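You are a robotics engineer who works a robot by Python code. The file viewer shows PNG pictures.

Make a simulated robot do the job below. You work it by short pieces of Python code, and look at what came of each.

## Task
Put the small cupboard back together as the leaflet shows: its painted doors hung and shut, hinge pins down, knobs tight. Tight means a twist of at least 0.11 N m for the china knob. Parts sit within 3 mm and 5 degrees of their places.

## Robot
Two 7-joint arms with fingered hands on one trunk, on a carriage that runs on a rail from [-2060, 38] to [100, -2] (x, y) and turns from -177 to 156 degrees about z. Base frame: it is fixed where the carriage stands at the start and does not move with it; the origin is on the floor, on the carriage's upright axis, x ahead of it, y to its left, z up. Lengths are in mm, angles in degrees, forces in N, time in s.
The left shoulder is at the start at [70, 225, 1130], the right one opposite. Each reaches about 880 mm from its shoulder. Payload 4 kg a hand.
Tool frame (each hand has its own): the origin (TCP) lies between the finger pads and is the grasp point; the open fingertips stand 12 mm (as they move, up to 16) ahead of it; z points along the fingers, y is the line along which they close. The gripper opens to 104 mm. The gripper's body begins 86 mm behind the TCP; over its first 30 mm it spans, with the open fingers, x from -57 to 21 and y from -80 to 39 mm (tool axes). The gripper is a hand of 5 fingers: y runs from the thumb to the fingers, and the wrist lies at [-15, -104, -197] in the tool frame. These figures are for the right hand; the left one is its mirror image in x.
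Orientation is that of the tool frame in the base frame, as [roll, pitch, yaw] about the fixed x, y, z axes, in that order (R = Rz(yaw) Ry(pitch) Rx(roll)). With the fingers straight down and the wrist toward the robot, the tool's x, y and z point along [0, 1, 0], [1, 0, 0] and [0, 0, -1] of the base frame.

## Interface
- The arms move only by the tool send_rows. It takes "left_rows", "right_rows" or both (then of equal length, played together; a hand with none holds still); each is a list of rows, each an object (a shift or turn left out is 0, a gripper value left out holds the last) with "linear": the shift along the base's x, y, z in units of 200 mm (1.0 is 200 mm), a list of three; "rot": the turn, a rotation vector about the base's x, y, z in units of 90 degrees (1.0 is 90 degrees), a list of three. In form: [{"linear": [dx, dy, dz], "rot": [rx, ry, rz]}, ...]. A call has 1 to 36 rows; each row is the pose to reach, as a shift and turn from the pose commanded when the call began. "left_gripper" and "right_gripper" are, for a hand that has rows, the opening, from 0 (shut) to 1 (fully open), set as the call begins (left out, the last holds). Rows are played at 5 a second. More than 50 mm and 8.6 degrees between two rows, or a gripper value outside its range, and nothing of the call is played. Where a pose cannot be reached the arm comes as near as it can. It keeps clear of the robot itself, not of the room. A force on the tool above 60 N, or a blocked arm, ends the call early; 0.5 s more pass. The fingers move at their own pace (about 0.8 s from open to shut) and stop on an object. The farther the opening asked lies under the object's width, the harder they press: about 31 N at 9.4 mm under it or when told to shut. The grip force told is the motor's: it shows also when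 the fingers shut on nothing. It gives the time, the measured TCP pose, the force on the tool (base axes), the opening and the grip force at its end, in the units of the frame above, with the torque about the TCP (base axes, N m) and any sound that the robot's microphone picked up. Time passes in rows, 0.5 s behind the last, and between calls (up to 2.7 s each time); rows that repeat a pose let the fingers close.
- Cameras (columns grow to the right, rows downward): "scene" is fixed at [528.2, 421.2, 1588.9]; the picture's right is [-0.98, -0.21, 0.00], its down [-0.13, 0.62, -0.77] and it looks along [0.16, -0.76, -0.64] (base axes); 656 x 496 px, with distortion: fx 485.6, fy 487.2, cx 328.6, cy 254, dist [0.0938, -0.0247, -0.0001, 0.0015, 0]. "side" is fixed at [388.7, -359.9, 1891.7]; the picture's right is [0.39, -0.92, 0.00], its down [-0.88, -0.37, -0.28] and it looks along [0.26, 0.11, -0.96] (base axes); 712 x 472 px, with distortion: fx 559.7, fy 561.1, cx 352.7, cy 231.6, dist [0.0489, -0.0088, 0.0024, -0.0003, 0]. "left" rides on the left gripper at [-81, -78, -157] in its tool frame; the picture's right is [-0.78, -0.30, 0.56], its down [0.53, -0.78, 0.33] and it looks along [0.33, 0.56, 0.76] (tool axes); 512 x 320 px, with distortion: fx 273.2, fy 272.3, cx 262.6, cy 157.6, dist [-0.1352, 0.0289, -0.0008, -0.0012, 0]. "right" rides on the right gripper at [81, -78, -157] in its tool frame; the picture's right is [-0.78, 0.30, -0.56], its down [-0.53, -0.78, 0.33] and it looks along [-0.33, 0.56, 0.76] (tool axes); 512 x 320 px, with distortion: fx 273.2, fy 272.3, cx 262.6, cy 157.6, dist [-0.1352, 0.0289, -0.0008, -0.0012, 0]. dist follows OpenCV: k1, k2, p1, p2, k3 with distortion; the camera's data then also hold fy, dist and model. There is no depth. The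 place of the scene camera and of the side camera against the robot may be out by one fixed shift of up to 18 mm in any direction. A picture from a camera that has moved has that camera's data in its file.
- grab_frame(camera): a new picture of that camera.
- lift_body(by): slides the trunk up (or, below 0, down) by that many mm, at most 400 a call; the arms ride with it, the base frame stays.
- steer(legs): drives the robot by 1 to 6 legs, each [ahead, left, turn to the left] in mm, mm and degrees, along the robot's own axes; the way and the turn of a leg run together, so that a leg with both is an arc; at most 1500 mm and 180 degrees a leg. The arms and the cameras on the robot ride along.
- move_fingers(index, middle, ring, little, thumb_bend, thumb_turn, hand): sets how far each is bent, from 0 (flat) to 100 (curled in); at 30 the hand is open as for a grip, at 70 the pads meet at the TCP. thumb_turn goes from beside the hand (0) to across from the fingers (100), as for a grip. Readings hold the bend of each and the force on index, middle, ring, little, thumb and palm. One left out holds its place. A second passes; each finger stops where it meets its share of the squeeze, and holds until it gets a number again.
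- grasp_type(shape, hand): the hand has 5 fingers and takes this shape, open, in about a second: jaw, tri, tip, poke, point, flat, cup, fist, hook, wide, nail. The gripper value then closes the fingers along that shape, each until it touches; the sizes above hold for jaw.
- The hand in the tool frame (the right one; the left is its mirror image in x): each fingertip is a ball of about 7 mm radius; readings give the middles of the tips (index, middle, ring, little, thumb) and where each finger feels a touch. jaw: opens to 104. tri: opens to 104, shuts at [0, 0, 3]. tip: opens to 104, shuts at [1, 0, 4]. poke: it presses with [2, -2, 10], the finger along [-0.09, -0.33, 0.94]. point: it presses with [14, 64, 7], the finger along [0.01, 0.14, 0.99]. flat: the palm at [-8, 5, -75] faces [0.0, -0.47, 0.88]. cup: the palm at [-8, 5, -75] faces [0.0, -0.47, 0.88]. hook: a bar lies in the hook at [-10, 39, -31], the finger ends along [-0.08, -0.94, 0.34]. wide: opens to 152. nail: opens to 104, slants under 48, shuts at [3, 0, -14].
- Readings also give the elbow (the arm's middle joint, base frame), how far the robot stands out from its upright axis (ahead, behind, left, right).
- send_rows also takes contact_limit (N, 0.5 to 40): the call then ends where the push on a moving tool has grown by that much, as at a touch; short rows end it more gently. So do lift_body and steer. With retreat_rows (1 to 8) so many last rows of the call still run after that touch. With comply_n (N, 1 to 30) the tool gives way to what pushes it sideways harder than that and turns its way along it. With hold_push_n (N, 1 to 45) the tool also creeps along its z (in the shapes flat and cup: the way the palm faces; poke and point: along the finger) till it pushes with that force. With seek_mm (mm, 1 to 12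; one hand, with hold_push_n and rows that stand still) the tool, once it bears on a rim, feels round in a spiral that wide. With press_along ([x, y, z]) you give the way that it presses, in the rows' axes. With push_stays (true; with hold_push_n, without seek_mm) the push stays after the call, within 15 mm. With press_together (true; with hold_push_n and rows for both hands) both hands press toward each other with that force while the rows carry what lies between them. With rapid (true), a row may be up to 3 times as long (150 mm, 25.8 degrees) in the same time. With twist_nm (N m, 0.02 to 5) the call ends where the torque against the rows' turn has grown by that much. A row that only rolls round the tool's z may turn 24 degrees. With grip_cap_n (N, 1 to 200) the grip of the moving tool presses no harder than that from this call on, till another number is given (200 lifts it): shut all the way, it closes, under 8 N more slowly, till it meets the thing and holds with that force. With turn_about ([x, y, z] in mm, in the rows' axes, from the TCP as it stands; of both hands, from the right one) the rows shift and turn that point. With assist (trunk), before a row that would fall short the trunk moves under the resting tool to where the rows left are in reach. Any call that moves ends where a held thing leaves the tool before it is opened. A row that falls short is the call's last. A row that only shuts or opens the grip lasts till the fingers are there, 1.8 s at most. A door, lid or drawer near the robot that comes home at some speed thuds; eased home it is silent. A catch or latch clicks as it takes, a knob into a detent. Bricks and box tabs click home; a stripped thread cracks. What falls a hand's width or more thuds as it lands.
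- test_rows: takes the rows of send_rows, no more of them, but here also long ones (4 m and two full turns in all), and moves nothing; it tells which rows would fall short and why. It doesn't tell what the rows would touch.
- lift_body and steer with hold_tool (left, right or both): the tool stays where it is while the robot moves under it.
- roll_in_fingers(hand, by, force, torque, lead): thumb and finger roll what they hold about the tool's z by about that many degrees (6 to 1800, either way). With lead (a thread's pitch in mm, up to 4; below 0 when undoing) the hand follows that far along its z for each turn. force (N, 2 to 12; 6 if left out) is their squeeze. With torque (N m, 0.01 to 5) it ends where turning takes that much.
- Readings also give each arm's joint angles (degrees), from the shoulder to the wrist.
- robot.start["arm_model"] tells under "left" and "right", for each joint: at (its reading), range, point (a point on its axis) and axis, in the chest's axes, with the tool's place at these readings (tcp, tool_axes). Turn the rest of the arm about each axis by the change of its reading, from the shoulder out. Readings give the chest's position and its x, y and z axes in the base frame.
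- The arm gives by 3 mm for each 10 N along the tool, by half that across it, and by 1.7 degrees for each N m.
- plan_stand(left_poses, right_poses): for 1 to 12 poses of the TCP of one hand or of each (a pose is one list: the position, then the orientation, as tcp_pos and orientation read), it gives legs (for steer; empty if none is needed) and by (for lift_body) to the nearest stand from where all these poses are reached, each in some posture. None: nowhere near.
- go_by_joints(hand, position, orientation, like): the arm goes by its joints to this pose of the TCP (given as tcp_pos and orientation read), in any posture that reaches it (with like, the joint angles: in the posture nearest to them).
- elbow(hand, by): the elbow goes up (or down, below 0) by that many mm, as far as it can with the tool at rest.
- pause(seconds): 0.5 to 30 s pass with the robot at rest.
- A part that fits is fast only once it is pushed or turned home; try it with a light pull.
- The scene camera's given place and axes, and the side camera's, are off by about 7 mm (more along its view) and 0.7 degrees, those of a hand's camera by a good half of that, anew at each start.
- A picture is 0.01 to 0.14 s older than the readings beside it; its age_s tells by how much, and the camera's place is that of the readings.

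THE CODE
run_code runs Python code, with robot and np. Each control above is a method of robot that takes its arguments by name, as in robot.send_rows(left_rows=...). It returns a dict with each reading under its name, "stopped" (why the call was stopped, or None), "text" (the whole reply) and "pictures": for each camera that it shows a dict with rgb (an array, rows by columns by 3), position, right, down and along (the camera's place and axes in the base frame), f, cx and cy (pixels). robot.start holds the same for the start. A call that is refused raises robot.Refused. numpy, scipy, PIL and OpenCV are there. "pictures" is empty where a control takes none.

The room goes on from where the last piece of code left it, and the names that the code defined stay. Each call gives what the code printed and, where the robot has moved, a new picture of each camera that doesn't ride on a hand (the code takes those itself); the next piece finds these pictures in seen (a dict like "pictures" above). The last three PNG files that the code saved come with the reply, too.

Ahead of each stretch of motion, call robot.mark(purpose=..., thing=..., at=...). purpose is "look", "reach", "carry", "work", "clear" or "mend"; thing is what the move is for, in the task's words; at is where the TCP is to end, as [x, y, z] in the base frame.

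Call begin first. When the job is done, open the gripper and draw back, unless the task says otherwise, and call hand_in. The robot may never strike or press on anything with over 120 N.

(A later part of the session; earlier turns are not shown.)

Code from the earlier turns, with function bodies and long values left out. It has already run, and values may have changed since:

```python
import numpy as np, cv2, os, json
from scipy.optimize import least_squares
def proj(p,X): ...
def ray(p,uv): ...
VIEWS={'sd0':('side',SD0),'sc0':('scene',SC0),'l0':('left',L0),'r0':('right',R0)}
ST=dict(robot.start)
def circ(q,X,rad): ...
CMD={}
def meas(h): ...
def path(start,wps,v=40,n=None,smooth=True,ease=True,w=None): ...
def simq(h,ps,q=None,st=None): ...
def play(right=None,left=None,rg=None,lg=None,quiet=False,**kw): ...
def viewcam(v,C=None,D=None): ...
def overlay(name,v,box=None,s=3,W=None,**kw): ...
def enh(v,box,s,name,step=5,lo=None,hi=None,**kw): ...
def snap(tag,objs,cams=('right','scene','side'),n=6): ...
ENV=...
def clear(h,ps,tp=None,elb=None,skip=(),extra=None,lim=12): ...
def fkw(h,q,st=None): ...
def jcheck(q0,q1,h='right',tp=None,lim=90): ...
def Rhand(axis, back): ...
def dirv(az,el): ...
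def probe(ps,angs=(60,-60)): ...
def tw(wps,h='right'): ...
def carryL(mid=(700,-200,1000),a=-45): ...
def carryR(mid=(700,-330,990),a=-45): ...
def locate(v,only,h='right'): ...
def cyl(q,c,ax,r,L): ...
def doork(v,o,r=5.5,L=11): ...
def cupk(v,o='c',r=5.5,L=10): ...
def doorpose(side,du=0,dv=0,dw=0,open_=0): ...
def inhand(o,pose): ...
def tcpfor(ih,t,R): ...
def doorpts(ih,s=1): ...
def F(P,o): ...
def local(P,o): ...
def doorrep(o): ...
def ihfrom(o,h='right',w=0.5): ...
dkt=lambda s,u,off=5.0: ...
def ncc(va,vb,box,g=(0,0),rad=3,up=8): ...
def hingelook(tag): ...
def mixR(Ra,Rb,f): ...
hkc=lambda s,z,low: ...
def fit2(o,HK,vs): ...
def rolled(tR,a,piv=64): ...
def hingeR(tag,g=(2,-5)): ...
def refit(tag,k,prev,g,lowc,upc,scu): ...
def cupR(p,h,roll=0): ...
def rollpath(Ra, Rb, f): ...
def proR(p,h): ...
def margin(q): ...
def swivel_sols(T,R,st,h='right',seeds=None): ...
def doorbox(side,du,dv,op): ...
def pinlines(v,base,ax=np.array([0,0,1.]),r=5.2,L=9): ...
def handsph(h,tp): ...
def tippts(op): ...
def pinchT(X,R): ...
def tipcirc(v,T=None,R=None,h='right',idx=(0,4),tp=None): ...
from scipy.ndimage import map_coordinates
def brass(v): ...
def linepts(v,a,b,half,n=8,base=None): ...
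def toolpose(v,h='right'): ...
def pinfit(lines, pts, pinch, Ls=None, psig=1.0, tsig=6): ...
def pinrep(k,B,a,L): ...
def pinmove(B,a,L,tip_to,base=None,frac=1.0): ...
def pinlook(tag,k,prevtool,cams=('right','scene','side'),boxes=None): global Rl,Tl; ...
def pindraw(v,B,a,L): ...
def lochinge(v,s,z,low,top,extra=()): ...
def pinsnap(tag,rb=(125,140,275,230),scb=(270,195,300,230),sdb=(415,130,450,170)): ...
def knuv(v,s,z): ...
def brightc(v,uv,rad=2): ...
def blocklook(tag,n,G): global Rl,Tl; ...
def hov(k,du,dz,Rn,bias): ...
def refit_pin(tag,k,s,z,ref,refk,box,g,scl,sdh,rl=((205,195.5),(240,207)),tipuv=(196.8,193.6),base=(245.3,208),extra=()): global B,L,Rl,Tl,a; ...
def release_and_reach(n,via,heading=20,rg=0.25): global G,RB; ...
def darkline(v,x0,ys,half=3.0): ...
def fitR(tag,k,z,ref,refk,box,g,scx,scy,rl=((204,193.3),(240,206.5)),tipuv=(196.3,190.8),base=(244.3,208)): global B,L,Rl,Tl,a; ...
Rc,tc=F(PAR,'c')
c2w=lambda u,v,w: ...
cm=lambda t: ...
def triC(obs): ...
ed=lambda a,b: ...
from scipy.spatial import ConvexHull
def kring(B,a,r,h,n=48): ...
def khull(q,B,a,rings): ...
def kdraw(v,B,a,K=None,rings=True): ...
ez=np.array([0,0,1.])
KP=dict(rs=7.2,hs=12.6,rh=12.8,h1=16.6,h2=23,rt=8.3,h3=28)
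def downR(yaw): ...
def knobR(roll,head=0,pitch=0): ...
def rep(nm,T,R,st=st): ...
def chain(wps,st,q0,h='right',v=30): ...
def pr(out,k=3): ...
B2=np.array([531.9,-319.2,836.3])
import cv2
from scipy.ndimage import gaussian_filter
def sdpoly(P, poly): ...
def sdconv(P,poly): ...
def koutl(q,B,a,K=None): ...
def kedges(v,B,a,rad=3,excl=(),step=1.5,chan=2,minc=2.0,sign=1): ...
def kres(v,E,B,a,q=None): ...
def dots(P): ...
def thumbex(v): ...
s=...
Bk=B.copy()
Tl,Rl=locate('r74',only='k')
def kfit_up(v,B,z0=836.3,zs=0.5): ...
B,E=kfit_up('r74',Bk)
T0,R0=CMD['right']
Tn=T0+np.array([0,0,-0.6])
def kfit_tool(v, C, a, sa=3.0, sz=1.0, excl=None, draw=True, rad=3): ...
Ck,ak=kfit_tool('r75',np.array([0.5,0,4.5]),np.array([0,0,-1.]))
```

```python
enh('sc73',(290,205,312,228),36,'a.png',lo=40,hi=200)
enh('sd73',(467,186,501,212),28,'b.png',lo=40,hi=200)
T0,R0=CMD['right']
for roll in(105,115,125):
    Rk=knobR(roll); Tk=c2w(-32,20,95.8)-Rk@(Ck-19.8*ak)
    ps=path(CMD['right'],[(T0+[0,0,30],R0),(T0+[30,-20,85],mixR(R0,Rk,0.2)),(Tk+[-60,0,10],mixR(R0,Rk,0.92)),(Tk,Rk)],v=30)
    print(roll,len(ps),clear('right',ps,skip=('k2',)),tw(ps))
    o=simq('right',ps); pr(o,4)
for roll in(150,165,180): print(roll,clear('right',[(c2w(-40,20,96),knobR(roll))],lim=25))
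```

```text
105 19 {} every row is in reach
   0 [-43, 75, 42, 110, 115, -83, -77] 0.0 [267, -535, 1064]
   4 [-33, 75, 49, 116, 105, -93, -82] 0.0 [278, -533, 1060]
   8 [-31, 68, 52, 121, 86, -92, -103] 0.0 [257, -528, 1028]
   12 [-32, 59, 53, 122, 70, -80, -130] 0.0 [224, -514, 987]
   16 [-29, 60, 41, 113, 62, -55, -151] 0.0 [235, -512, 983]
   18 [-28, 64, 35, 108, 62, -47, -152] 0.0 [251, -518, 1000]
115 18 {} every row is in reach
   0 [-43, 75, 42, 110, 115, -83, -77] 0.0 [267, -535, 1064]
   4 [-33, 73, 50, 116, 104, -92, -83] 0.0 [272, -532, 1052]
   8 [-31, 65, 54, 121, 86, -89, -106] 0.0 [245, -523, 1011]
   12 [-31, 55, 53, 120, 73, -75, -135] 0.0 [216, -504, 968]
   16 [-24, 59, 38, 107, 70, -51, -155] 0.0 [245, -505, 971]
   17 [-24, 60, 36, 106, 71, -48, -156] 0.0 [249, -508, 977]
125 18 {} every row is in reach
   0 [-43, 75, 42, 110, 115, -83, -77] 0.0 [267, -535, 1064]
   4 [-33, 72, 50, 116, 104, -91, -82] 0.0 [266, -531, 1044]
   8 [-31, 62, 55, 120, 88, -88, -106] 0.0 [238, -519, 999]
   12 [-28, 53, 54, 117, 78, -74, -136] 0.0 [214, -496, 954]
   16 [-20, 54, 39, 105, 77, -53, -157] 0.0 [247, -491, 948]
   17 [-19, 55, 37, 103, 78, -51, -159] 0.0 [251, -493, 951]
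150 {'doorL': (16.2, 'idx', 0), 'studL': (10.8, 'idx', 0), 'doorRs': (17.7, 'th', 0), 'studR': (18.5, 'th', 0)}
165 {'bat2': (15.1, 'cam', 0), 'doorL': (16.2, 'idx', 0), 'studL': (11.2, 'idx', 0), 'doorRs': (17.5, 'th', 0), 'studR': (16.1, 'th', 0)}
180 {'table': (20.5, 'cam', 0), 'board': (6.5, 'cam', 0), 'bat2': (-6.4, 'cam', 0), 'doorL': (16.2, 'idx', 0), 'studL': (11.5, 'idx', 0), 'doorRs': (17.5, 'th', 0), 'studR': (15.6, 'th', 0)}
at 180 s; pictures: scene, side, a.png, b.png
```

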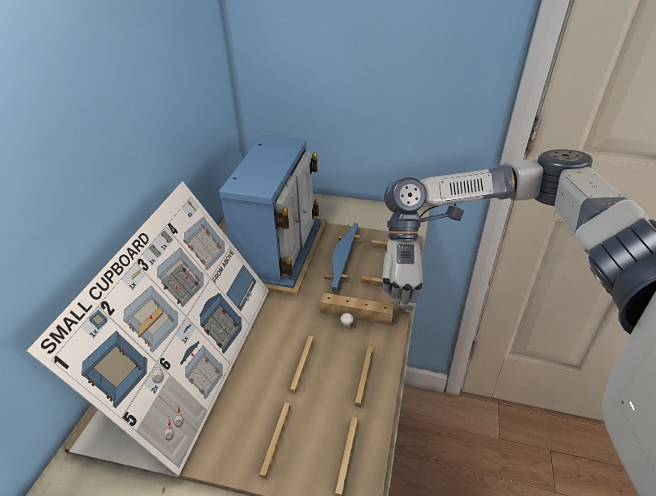

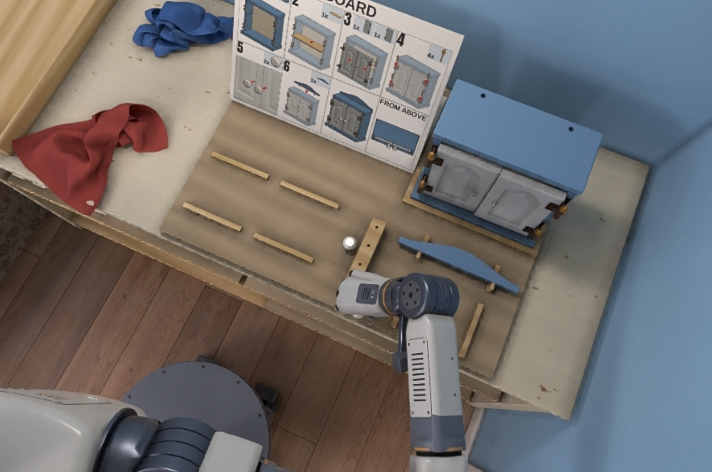

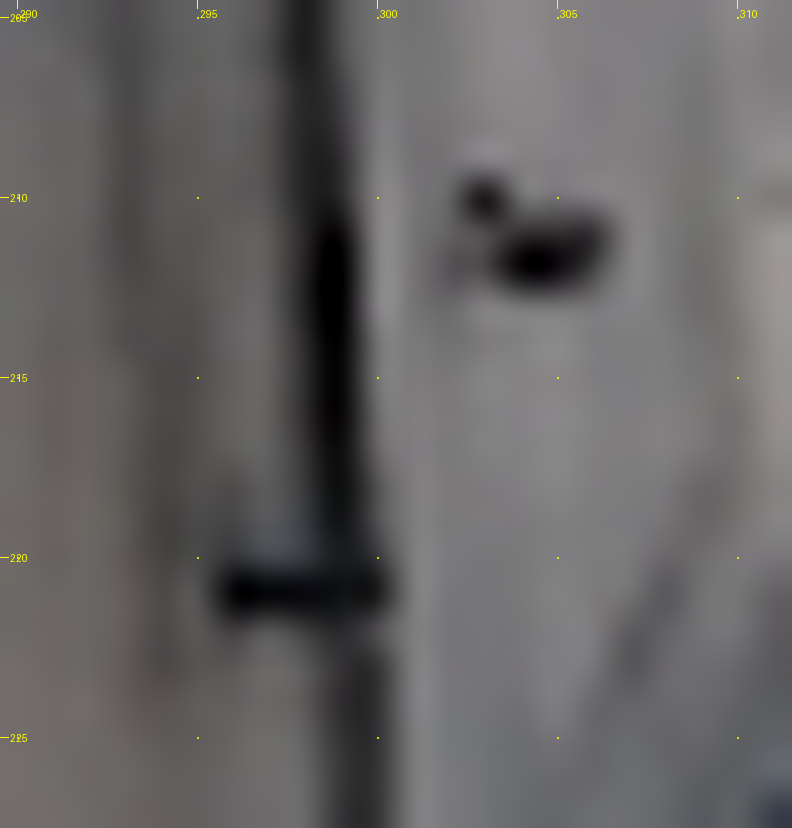

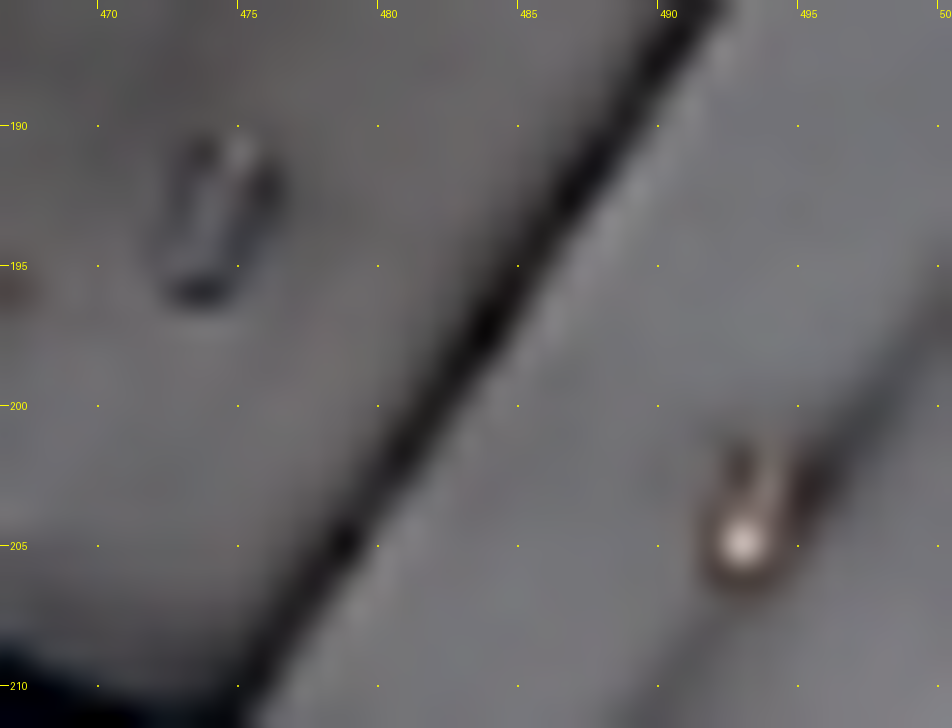

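```python
print('L',triC([('sc73',(297.9,221.0)),('sd73',(474.2,193.3))]),'tip',triC([('sc73',(300.2,221.0)),('sd73',(473.3,196.0))]))
print('R',triC([('sc73',(304.4,211.6)),('sd73',(493.6,203.8))]),'tip',triC([('sc73',(306.3,211.6)),('sd73',(492.8,206.0))]))
ENV.pop('k2',None)
Rk=knobR(102); Tk=c2w(-34,20,95.8)-Rk@(Ck-19.8*ak)
ps=path(CMD['right'],[(T0+[0,0,30],R0),(T0+[30,-20,85],mixR(R0,Rk,0.2)),(Tk+[-60,0,10],mixR(R0,Rk,0.92)),(Tk,Rk)],v=28)
t=tw(ps); print(t)
if t.startswith('every'):
    robot.mark(purpose='carry',thing='china knob',at=[float(x) for x in Tk])
    r=play(right=ps,grip_cap_n=9)
    print(ST['right_fingertips'])
    vs=snap('76','c')
    overlay('a.png','r76',s=2)
    enh('sd76',(450,175,510,235),15,'b.png',lo=10,hi=230)
    enh('sc76',(285,195,345,245),16,'c.png',lo=10,hi=230)
```

```text
L (array([-15.6,  19.5,  95.4]), [array([-0.2, -0.1]), array([-0.1,  0.3])]) tip (array([-21.1,  19.2,  96. ]), [array([-0.1, -0.1]), array([-0.1,  0.2])])
R (array([-20. , -19.1,  95.4]), [array([-0.1, -0.1]), array([-0.1,  0.2])]) tip (array([-24.7, -19.2,  96.1]), [array([-0.1, -0. ]), array([-0.1,  0.1])])
every row is in reach
right t 184.6 stopped: None | tcp [ 750.5 -436.2  951.9] err [-2.9 -2.3  2.3] [-0.1  0.2  0.1] | F [0.4, -0.4, -0.2] M [0.02, 0.0, 0.04] | w 20.3 9.2 [9.1, 0.0, 0.0, 0.0, 8.8, 0.1] 
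    q [-37.0, 67.1, 40.0, 109.5, 60.4, -44.1, -149.5] elbow [249.5, -522.6, 1027.8] chest z 1132.5
   * right_touch : [[1.7, 12.1, 4.2], None, None, None, [0.8, -13.6, 2.5]]
   * right joints allow a turn about the tool's z of : [280.0, -130.0]
[[0.9, 15.6, 4.6], [-9.4, -1.6, -57.5], [-25.2, -4.7, -65.1], [-36.5, -5.9, -70.5], [0.0, -19.6, 2.7]]
at 185 s; pictures: scene, side, a.png, b.png, c.png
```

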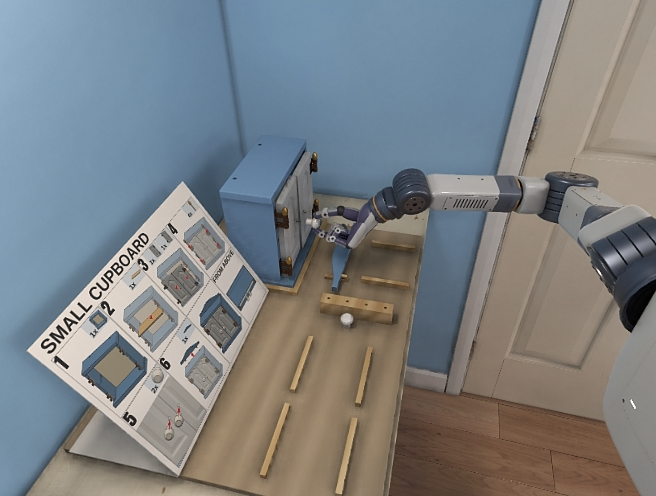

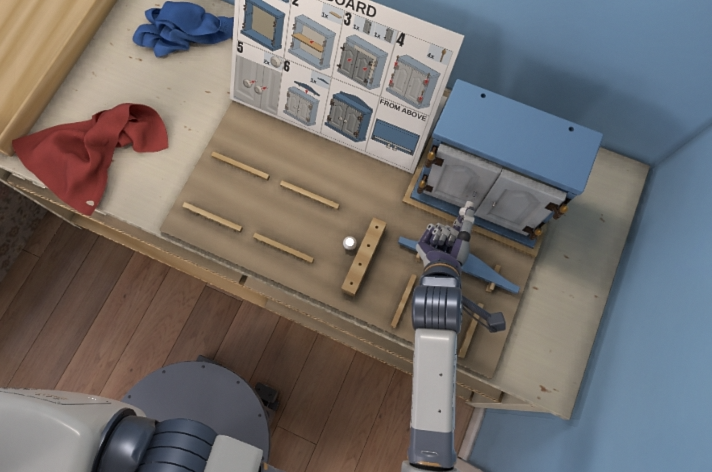

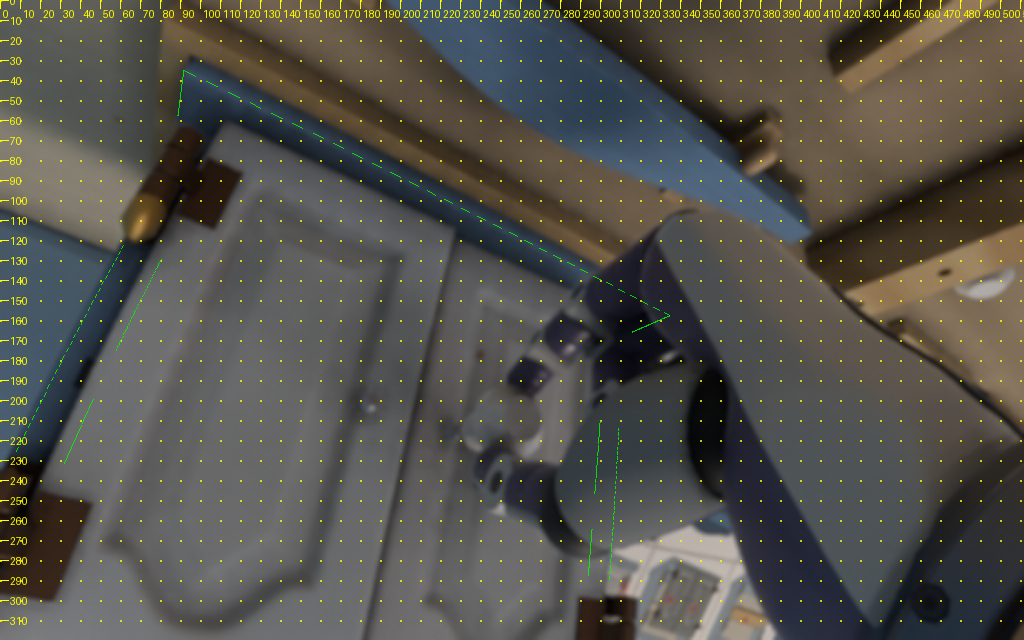

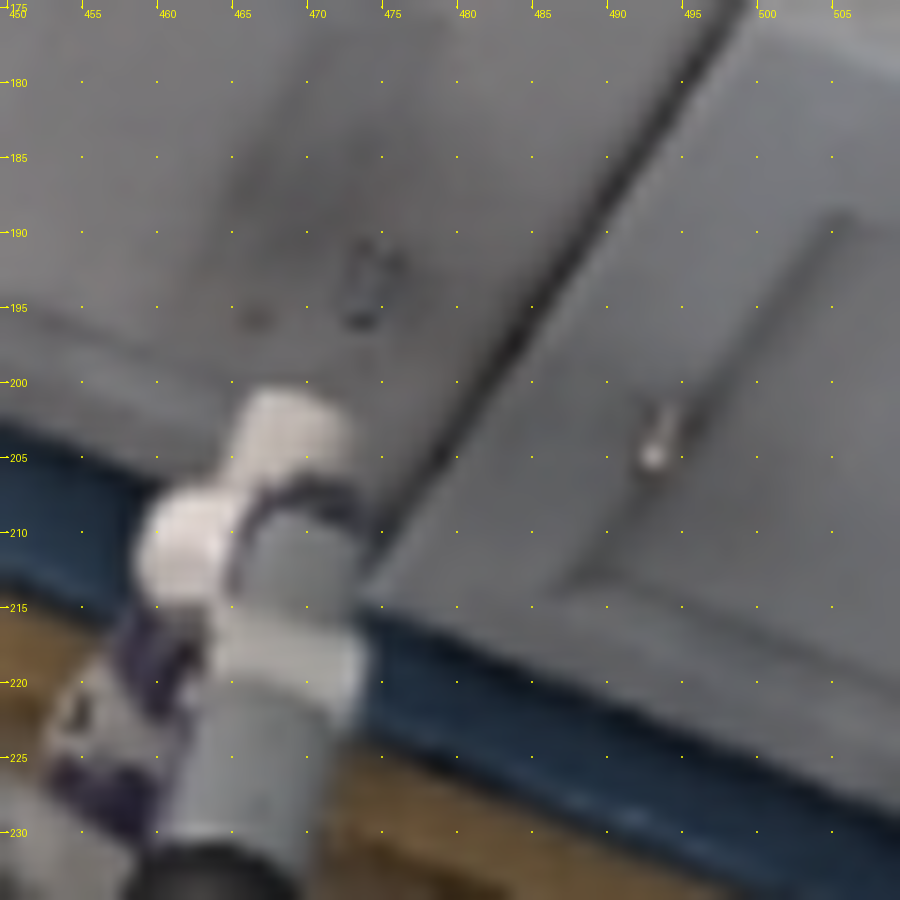

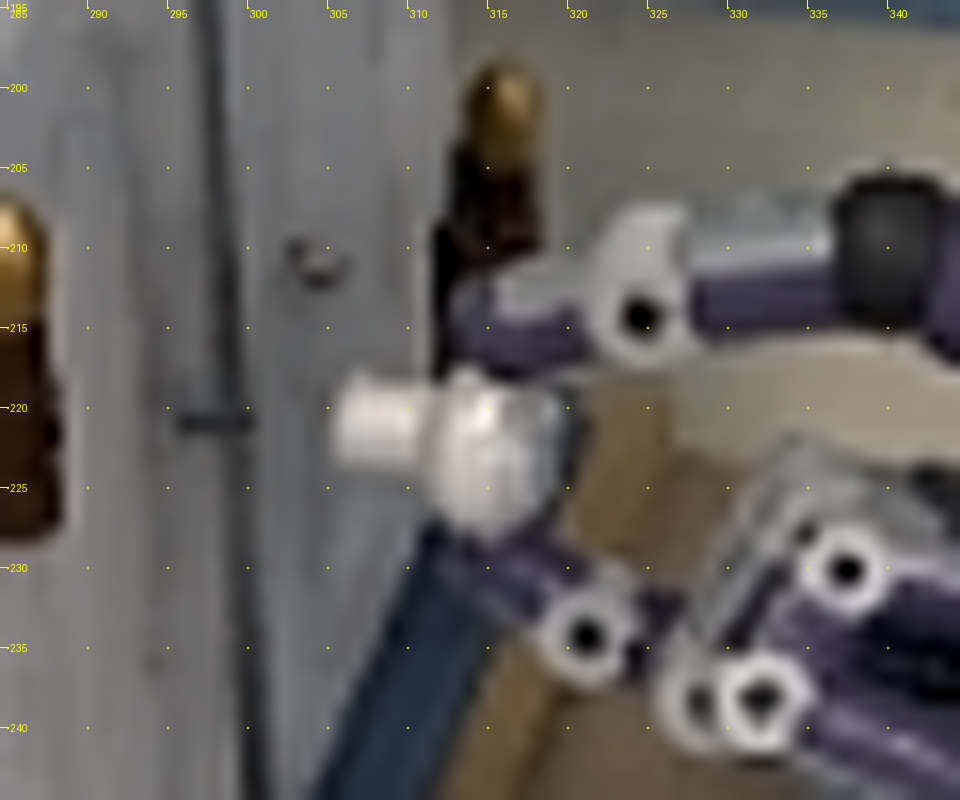

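```python
enh('r76',(170,180,280,240),10,'a.png',lo=30,hi=130)
T,R=meas('right'); Bw=T+R@(Ck-19.8*ak); aw=R@ak
enh('sd76',(455,185,485,220),26,'b.png',lo=40,hi=230,lines=koutl(viewcam('sd76'),Bw,aw))
enh('sc76',(292,208,324,234),30,'c.png',lo=40,hi=240,lines=koutl(viewcam('sc76'),Bw,aw))
```

```text
at 185 s; pictures: a.png, b.png, c.png
```

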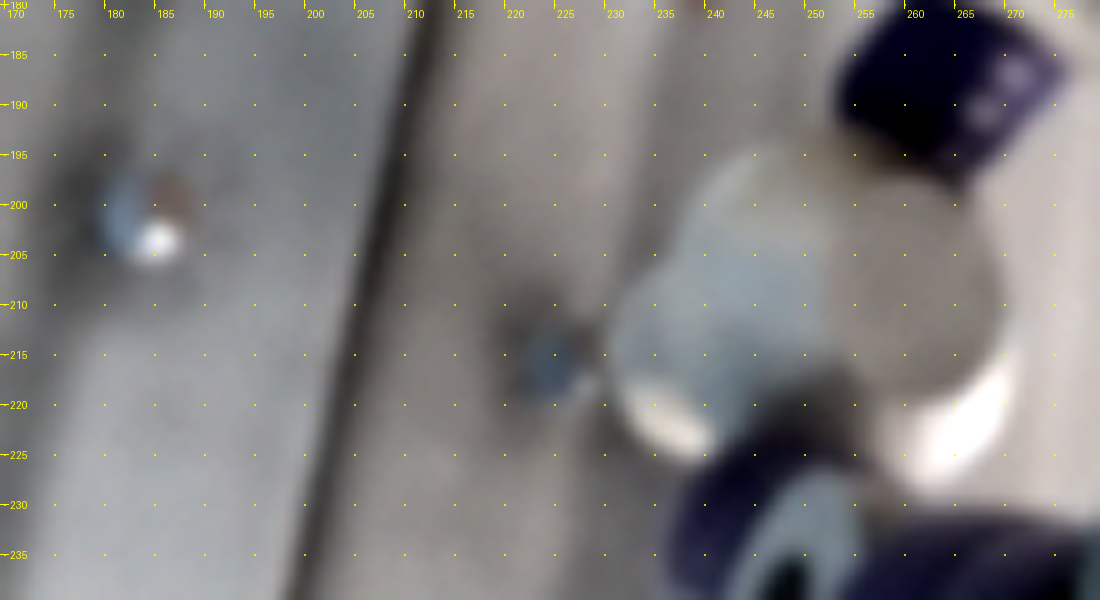

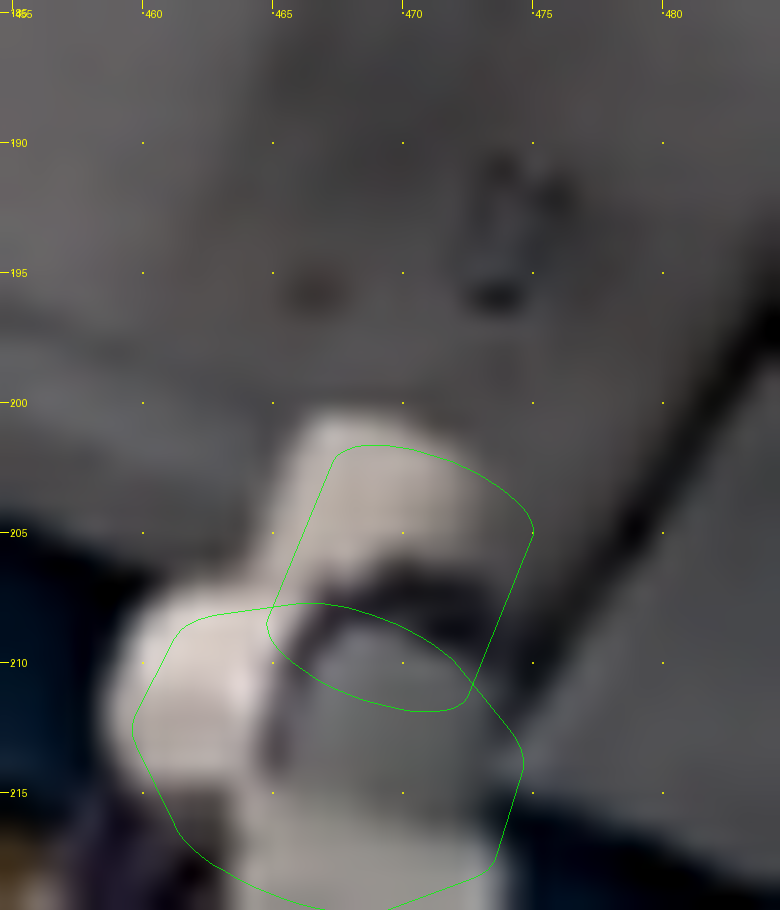

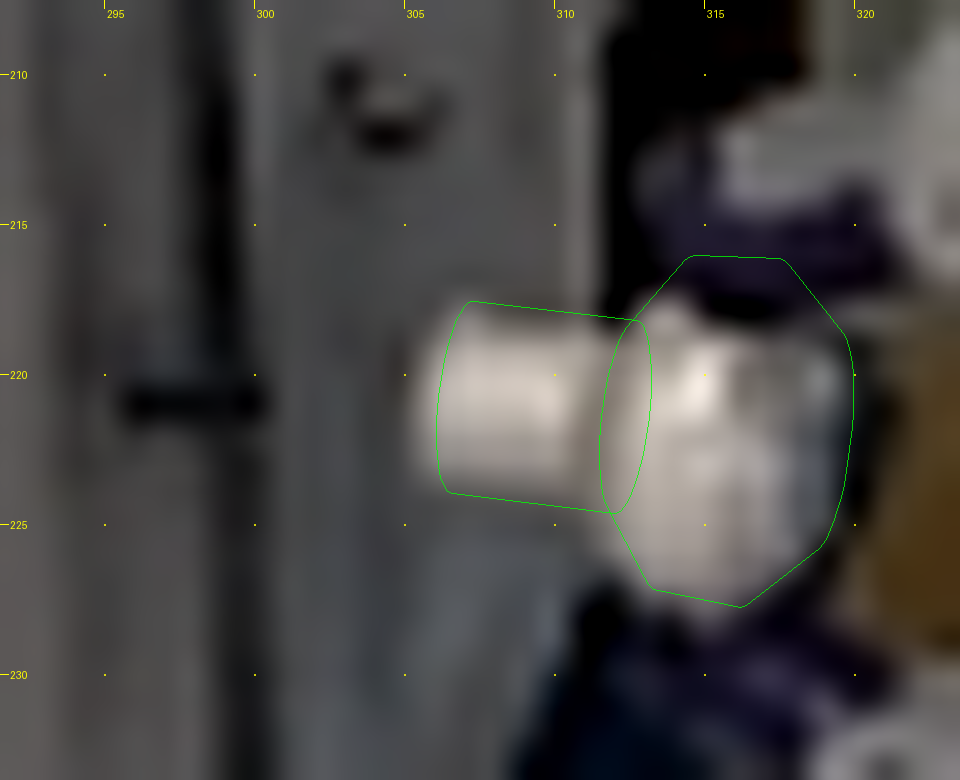

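```python
def dir_edge(v,p,n,rad=2.0,chan=None,sign=1):
    g=VIEWS[v][1]['rgb'].astype(float); g=g.mean(2) if chan is None else g[...,chan]
    n=np.array(n,float); n/=np.linalg.norm(n); t=np.arange(-rad,rad+0.01,0.05); X=np.array(p,float)+t[:,None]*n
    val=map_coordinates(g,[X[:,1],X[:,0]],order=3); d=-np.gradient(val,t)*sign; return X[d.argmax()]
Esc=kedges('sc76',Bw+[1.5,0,0],aw,rad=1.5,step=0.8,chan=0,minc=12); Esd=kedges('sd76',Bw+[1.5,2,0],aw,rad=1.5,step=0.8,chan=0,minc=12)
Esc=Esc[(Esc[:,2]==0)|((Esc[:,1]>224)&(Esc[:,0]<318))]; Esd=Esd[((Esd[:,2]==0)&(Esd[:,1]<206.5)&(Esd[:,0]<472.5))|((Esd[:,2]==1)&(Esd[:,0]<464)&(Esd[:,1]<214))]
def kfit_fixed(tag,Esc,Esd,B0,a0,sa=2.0,osig=0.15):
    e1=np.cross(a0,ez); e1/=np.linalg.norm(e1); e2=np.cross(a0,e1)
    def un(x):
        a=a0+x[3]*e1+x[4]*e2; return x[:3],a/np.linalg.norm(a)
    s=least_squares(lambda x: np.r_[(kres('sc'+tag,Esc,*un(x))-x[5])/0.25,(kres('sd'+tag,Esd,*un(x))-x[6])/0.25,x[3:5]/np.radians(sa),x[5:]/osig,(x[:3]-B0)/5],np.r_[B0,0,0,0,0],loss='soft_l1',x_scale=[1,1,1,.02,.02,.3,.3])
    B,a=un(s.x); print('mouth',(Rc.T@(B-tc)).round(2),'dir',np.degrees(Rc.T@-a)[1:].round(1),'off',s.x[5:].round(2),'sig',np.sqrt(np.diag(np.linalg.inv(s.jac.T@s.jac)))[:3].round(2)); return B,a
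B,a=kfit_fixed('76',Esc,Esd,Bw,aw)
SL=np.array([-19.0,19.8,95.7]) # centre of the stud's round end
def studdraw(v,S,r=2.75):
    q=viewcam(v); X=c2w(*S); P=np.vstack([circ(q,X,r),proj(q,kring(X,Rc[:,0],r,7))]); H=ConvexHull(P); return [P[np.r_[H.vertices,H.vertices[0]]]]
enh('sd76',(455,185,485,220),26,'b.png',lo=40,hi=230,lines=koutl(viewcam('sd76'),B,a)+dots(Esd)+studdraw('sd76',SL))
enh('sc76',(292,208,324,234),30,'c.png',lo=40,hi=240,lines=koutl(viewcam('sc76'),B,a)+dots(Esc)+studdraw('sc76',SL))
enh('r76',(20,20,320,320),3.5,'a.png',lo=0,hi=140,step=10)
```

```text
mouth [-36.01  20.38  99.06] dir [0.  0.8] off [-0.4  -0.04] sig [0.18 0.3  0.48]
at 185 s; pictures: b.png, c.png, a.png
```

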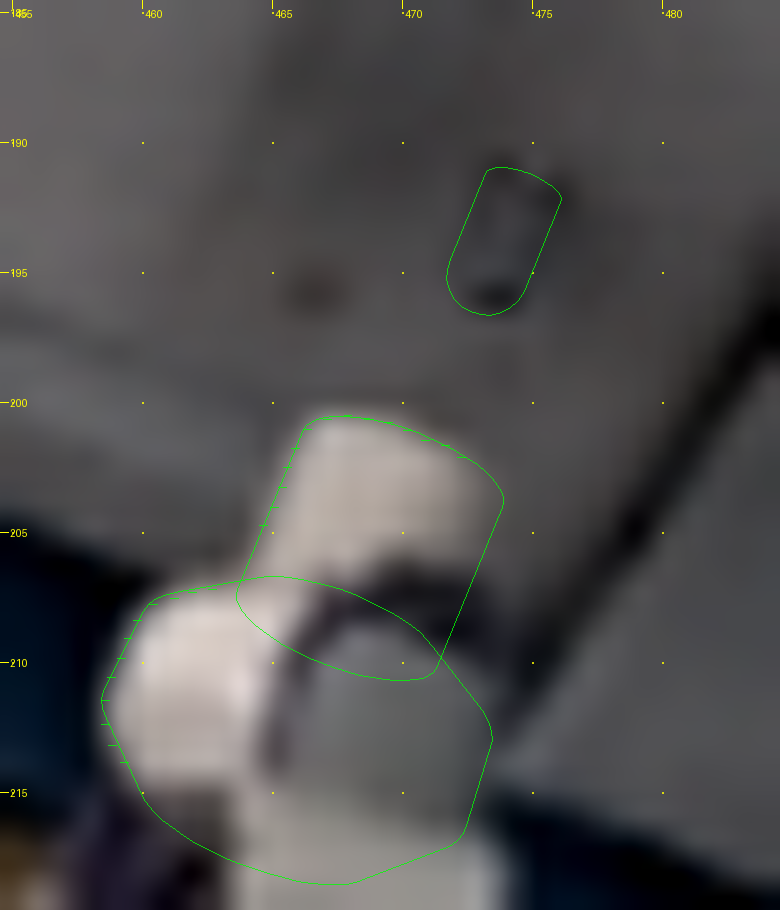

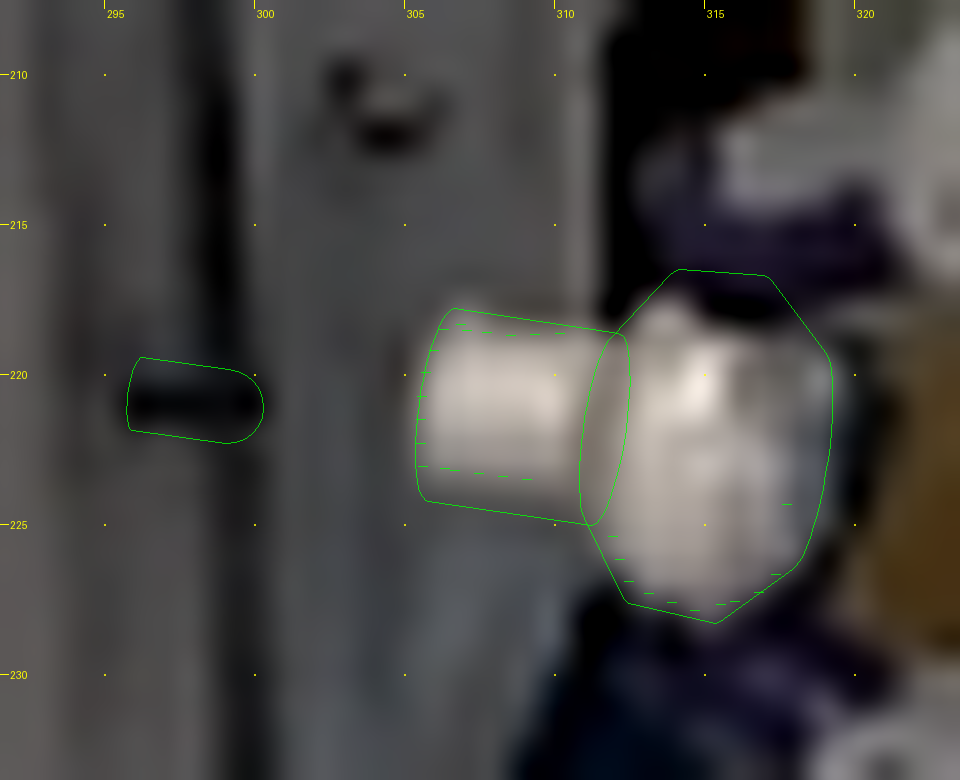

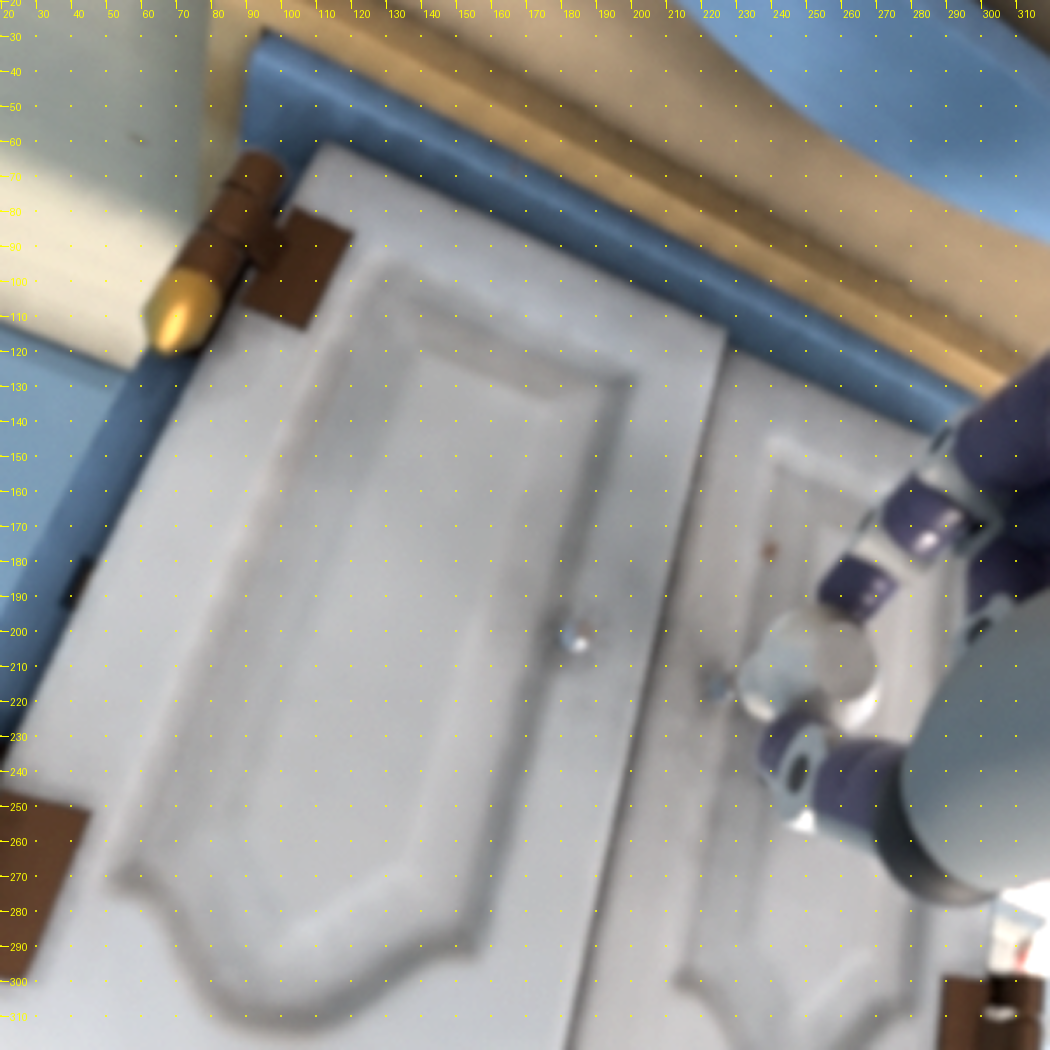

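```python
def inhand_ray(v,uv,z):
    q=viewcam(v); Tl,Rl=toolpose(v); o=Rl.T@(q['position']-Tl); d=ray(q,uv)@Rl; return o+d*(z-o[2])/d[2]
print(ncc('r75','r76',(228,205,240,228),(0,0),3))
Tl,Rl=toolpose('r76')
M=Ck-19.8*ak
enh('r76',(215,180,285,240),15,'a.png',lo=40,hi=130,lines=koutl(viewcam('r76'),Tl+Rl@M,Rl@ak))
S=inhand_ray('r76',(225.7,216.3),M[2]+17.0); print('stud in tool',S.round(2),'mouth',M.round(2),'stud - mouth (u,v,w)',(Rc.T@Rl@(S-M)).round(2))
S2=inhand_ray('r76',(184.2,201.5),M[2]+13.3); print('right stud - mouth',(Rc.T@Rl@(S2-M)).round(2))
```

```text
(array([0.375, 3.   ]), 0.624)
stud in tool [ 5.12 -1.05 40.97] mouth [ 1.39 -1.96 23.97] stud - mouth (u,v,w) [17.   -3.43 -1.72]
right stud - mouth [ 13.38 -40.1   -2.11]
at 185 s; pictures: a.png
```

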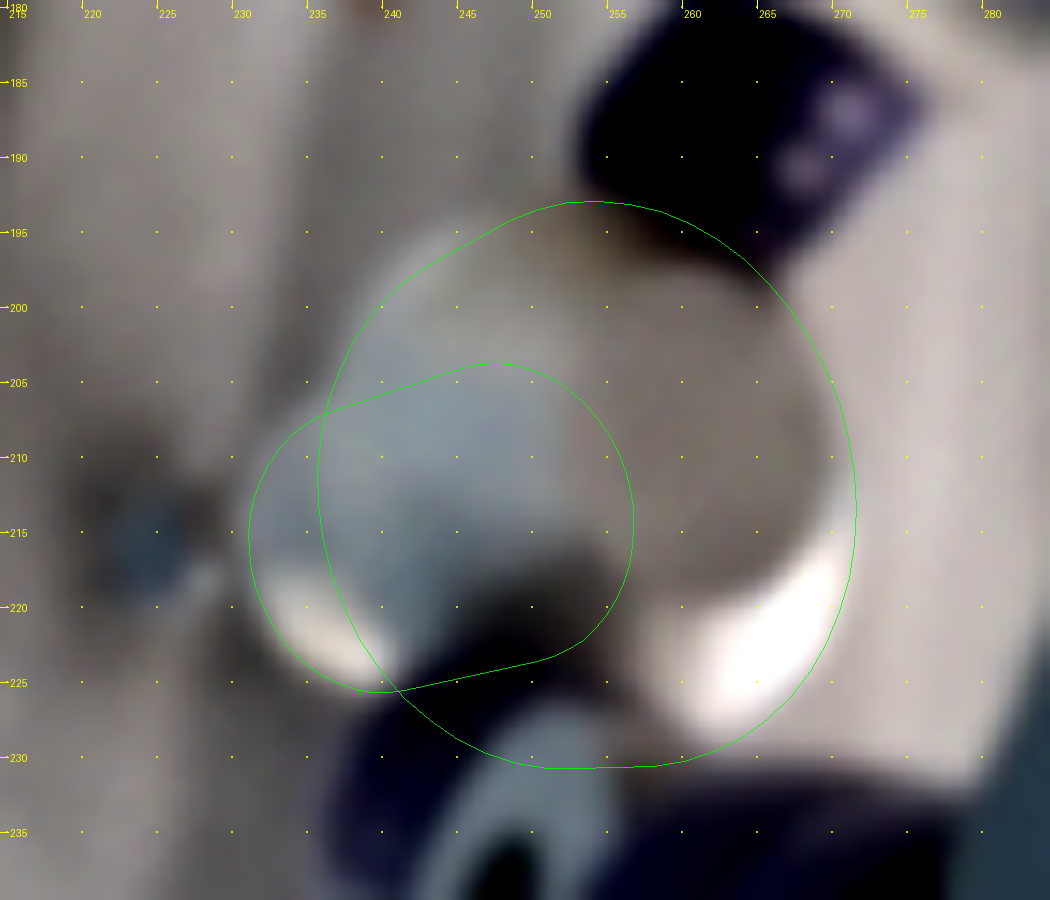

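```python
T0,R0=CMD['right']
Tn=T0+Rc@np.array([10.5,-1.1,-2.6])
robot.mark(purpose='carry',thing='china knob',at=[float(x) for x in Tn])
r=play(right=path(CMD['right'],[(T0+Rc@np.array([6,-1.0,-2.3]),R0),(Tn,R0)],n=4),contact_limit=3)
vs=snap('77','c')
def kfix(tag,B0,a0,S,show=True):
    B,a=B0,a0
    for it in range(2):
        Esc=kedges('sc'+tag,B,a,rad=1.5 if it==0 else 1.0,step=0.8,chan=0,minc=12); Esd=kedges('sd'+tag,B,a,rad=1.5 if it==0 else 1.0,step=0.8,chan=0,minc=12)
        m=proj(viewcam('sc'+tag),B)[0]; n=proj(viewcam('sd'+tag),B)[0]
        Esc=Esc[(Esc[:,2]==0)|((Esc[:,1]>m[1]+3.2)&(Esc[:,0]<m[0]+11))]; Esd=Esd[((Esd[:,2]==0)&(Esd[:,1]<n[1]+4)&(Esd[:,0]<n[0]+2.5))|((Esd[:,2]==1)&(Esd[:,0]<n[0]-6)&(Esd[:,1]<n[1]+11.5))]
        B,a=kfit_fixed(tag,Esc,Esd,B,a0)
    m=m.astype(int); n=n.astype(int)
    if show:
        enh('sd'+tag,(n[0]-15,n[1]-15,n[0]+15,n[1]+18),26,'b.png',lo=40,hi=230,lines=koutl(viewcam('sd'+tag),B,a)+dots(Esd)+studdraw('sd'+tag,S))
        enh('sc'+tag,(m[0]-12,m[1]-13,m[0]+20,m[1]+13),30,'c.png',lo=40,hi=240,lines=koutl(viewcam('sc'+tag),B,a)+dots(Esc)+studdraw('sc'+tag,S))
    return B,a
B76,a76=B.copy(),a.copy()
B,a=kfix('77',B76+(Tn-T0),a76,SL)
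d,sc=ncc('r76','r77',(174,192,194,210),(0,0),rad=9); print('right stud shift',d,sc, 'spot',ncc('r76','r77',(233,171,247,184),(4,0),rad=9))
enh('r77',(170,170,280,240),10,'a.png',lo=30,hi=130)
```

```text
right t 185.7 stopped: None | tcp [ 762.4 -436.8  947.9] err [-1.5 -1.6  0.9] [-0.1  0.2  0.2] | F [-0.9, -0.4, -0.3] M [-0.05, 0.02, 0.0] | w 20.3 8.5 [9.0, 0.1, 0.0, 0.0, 8.8, 0.0] 
    q [-35.7, 69.4, 37.1, 107.5, 60.3, -42.2, -148.2] elbow [258.2, -530.3, 1032.1] chest z 1132.5
   * right_touch : [[0.3, 12.5, 4.0], None, None, None, [0.3, -13.4, 2.9]]
   * right joints allow a turn about the tool's z of : [280.0, -120.0]
mouth [-25.83  20.99  96.89] dir [0.8 0.4] off [0.08 0.03] sig [0.28 0.31 0.63]
mouth [-25.94  20.99  97.31] dir [0.8 1.4] off [0.13 0.04] sig [0.31 0.31 0.65]
right stud shift [2.5 1. ] 0.884 spot (array([ 4.625, -0.25 ]), 0.984)
at 186 s; pictures: scene, side, b.png, c.png, a.png
```

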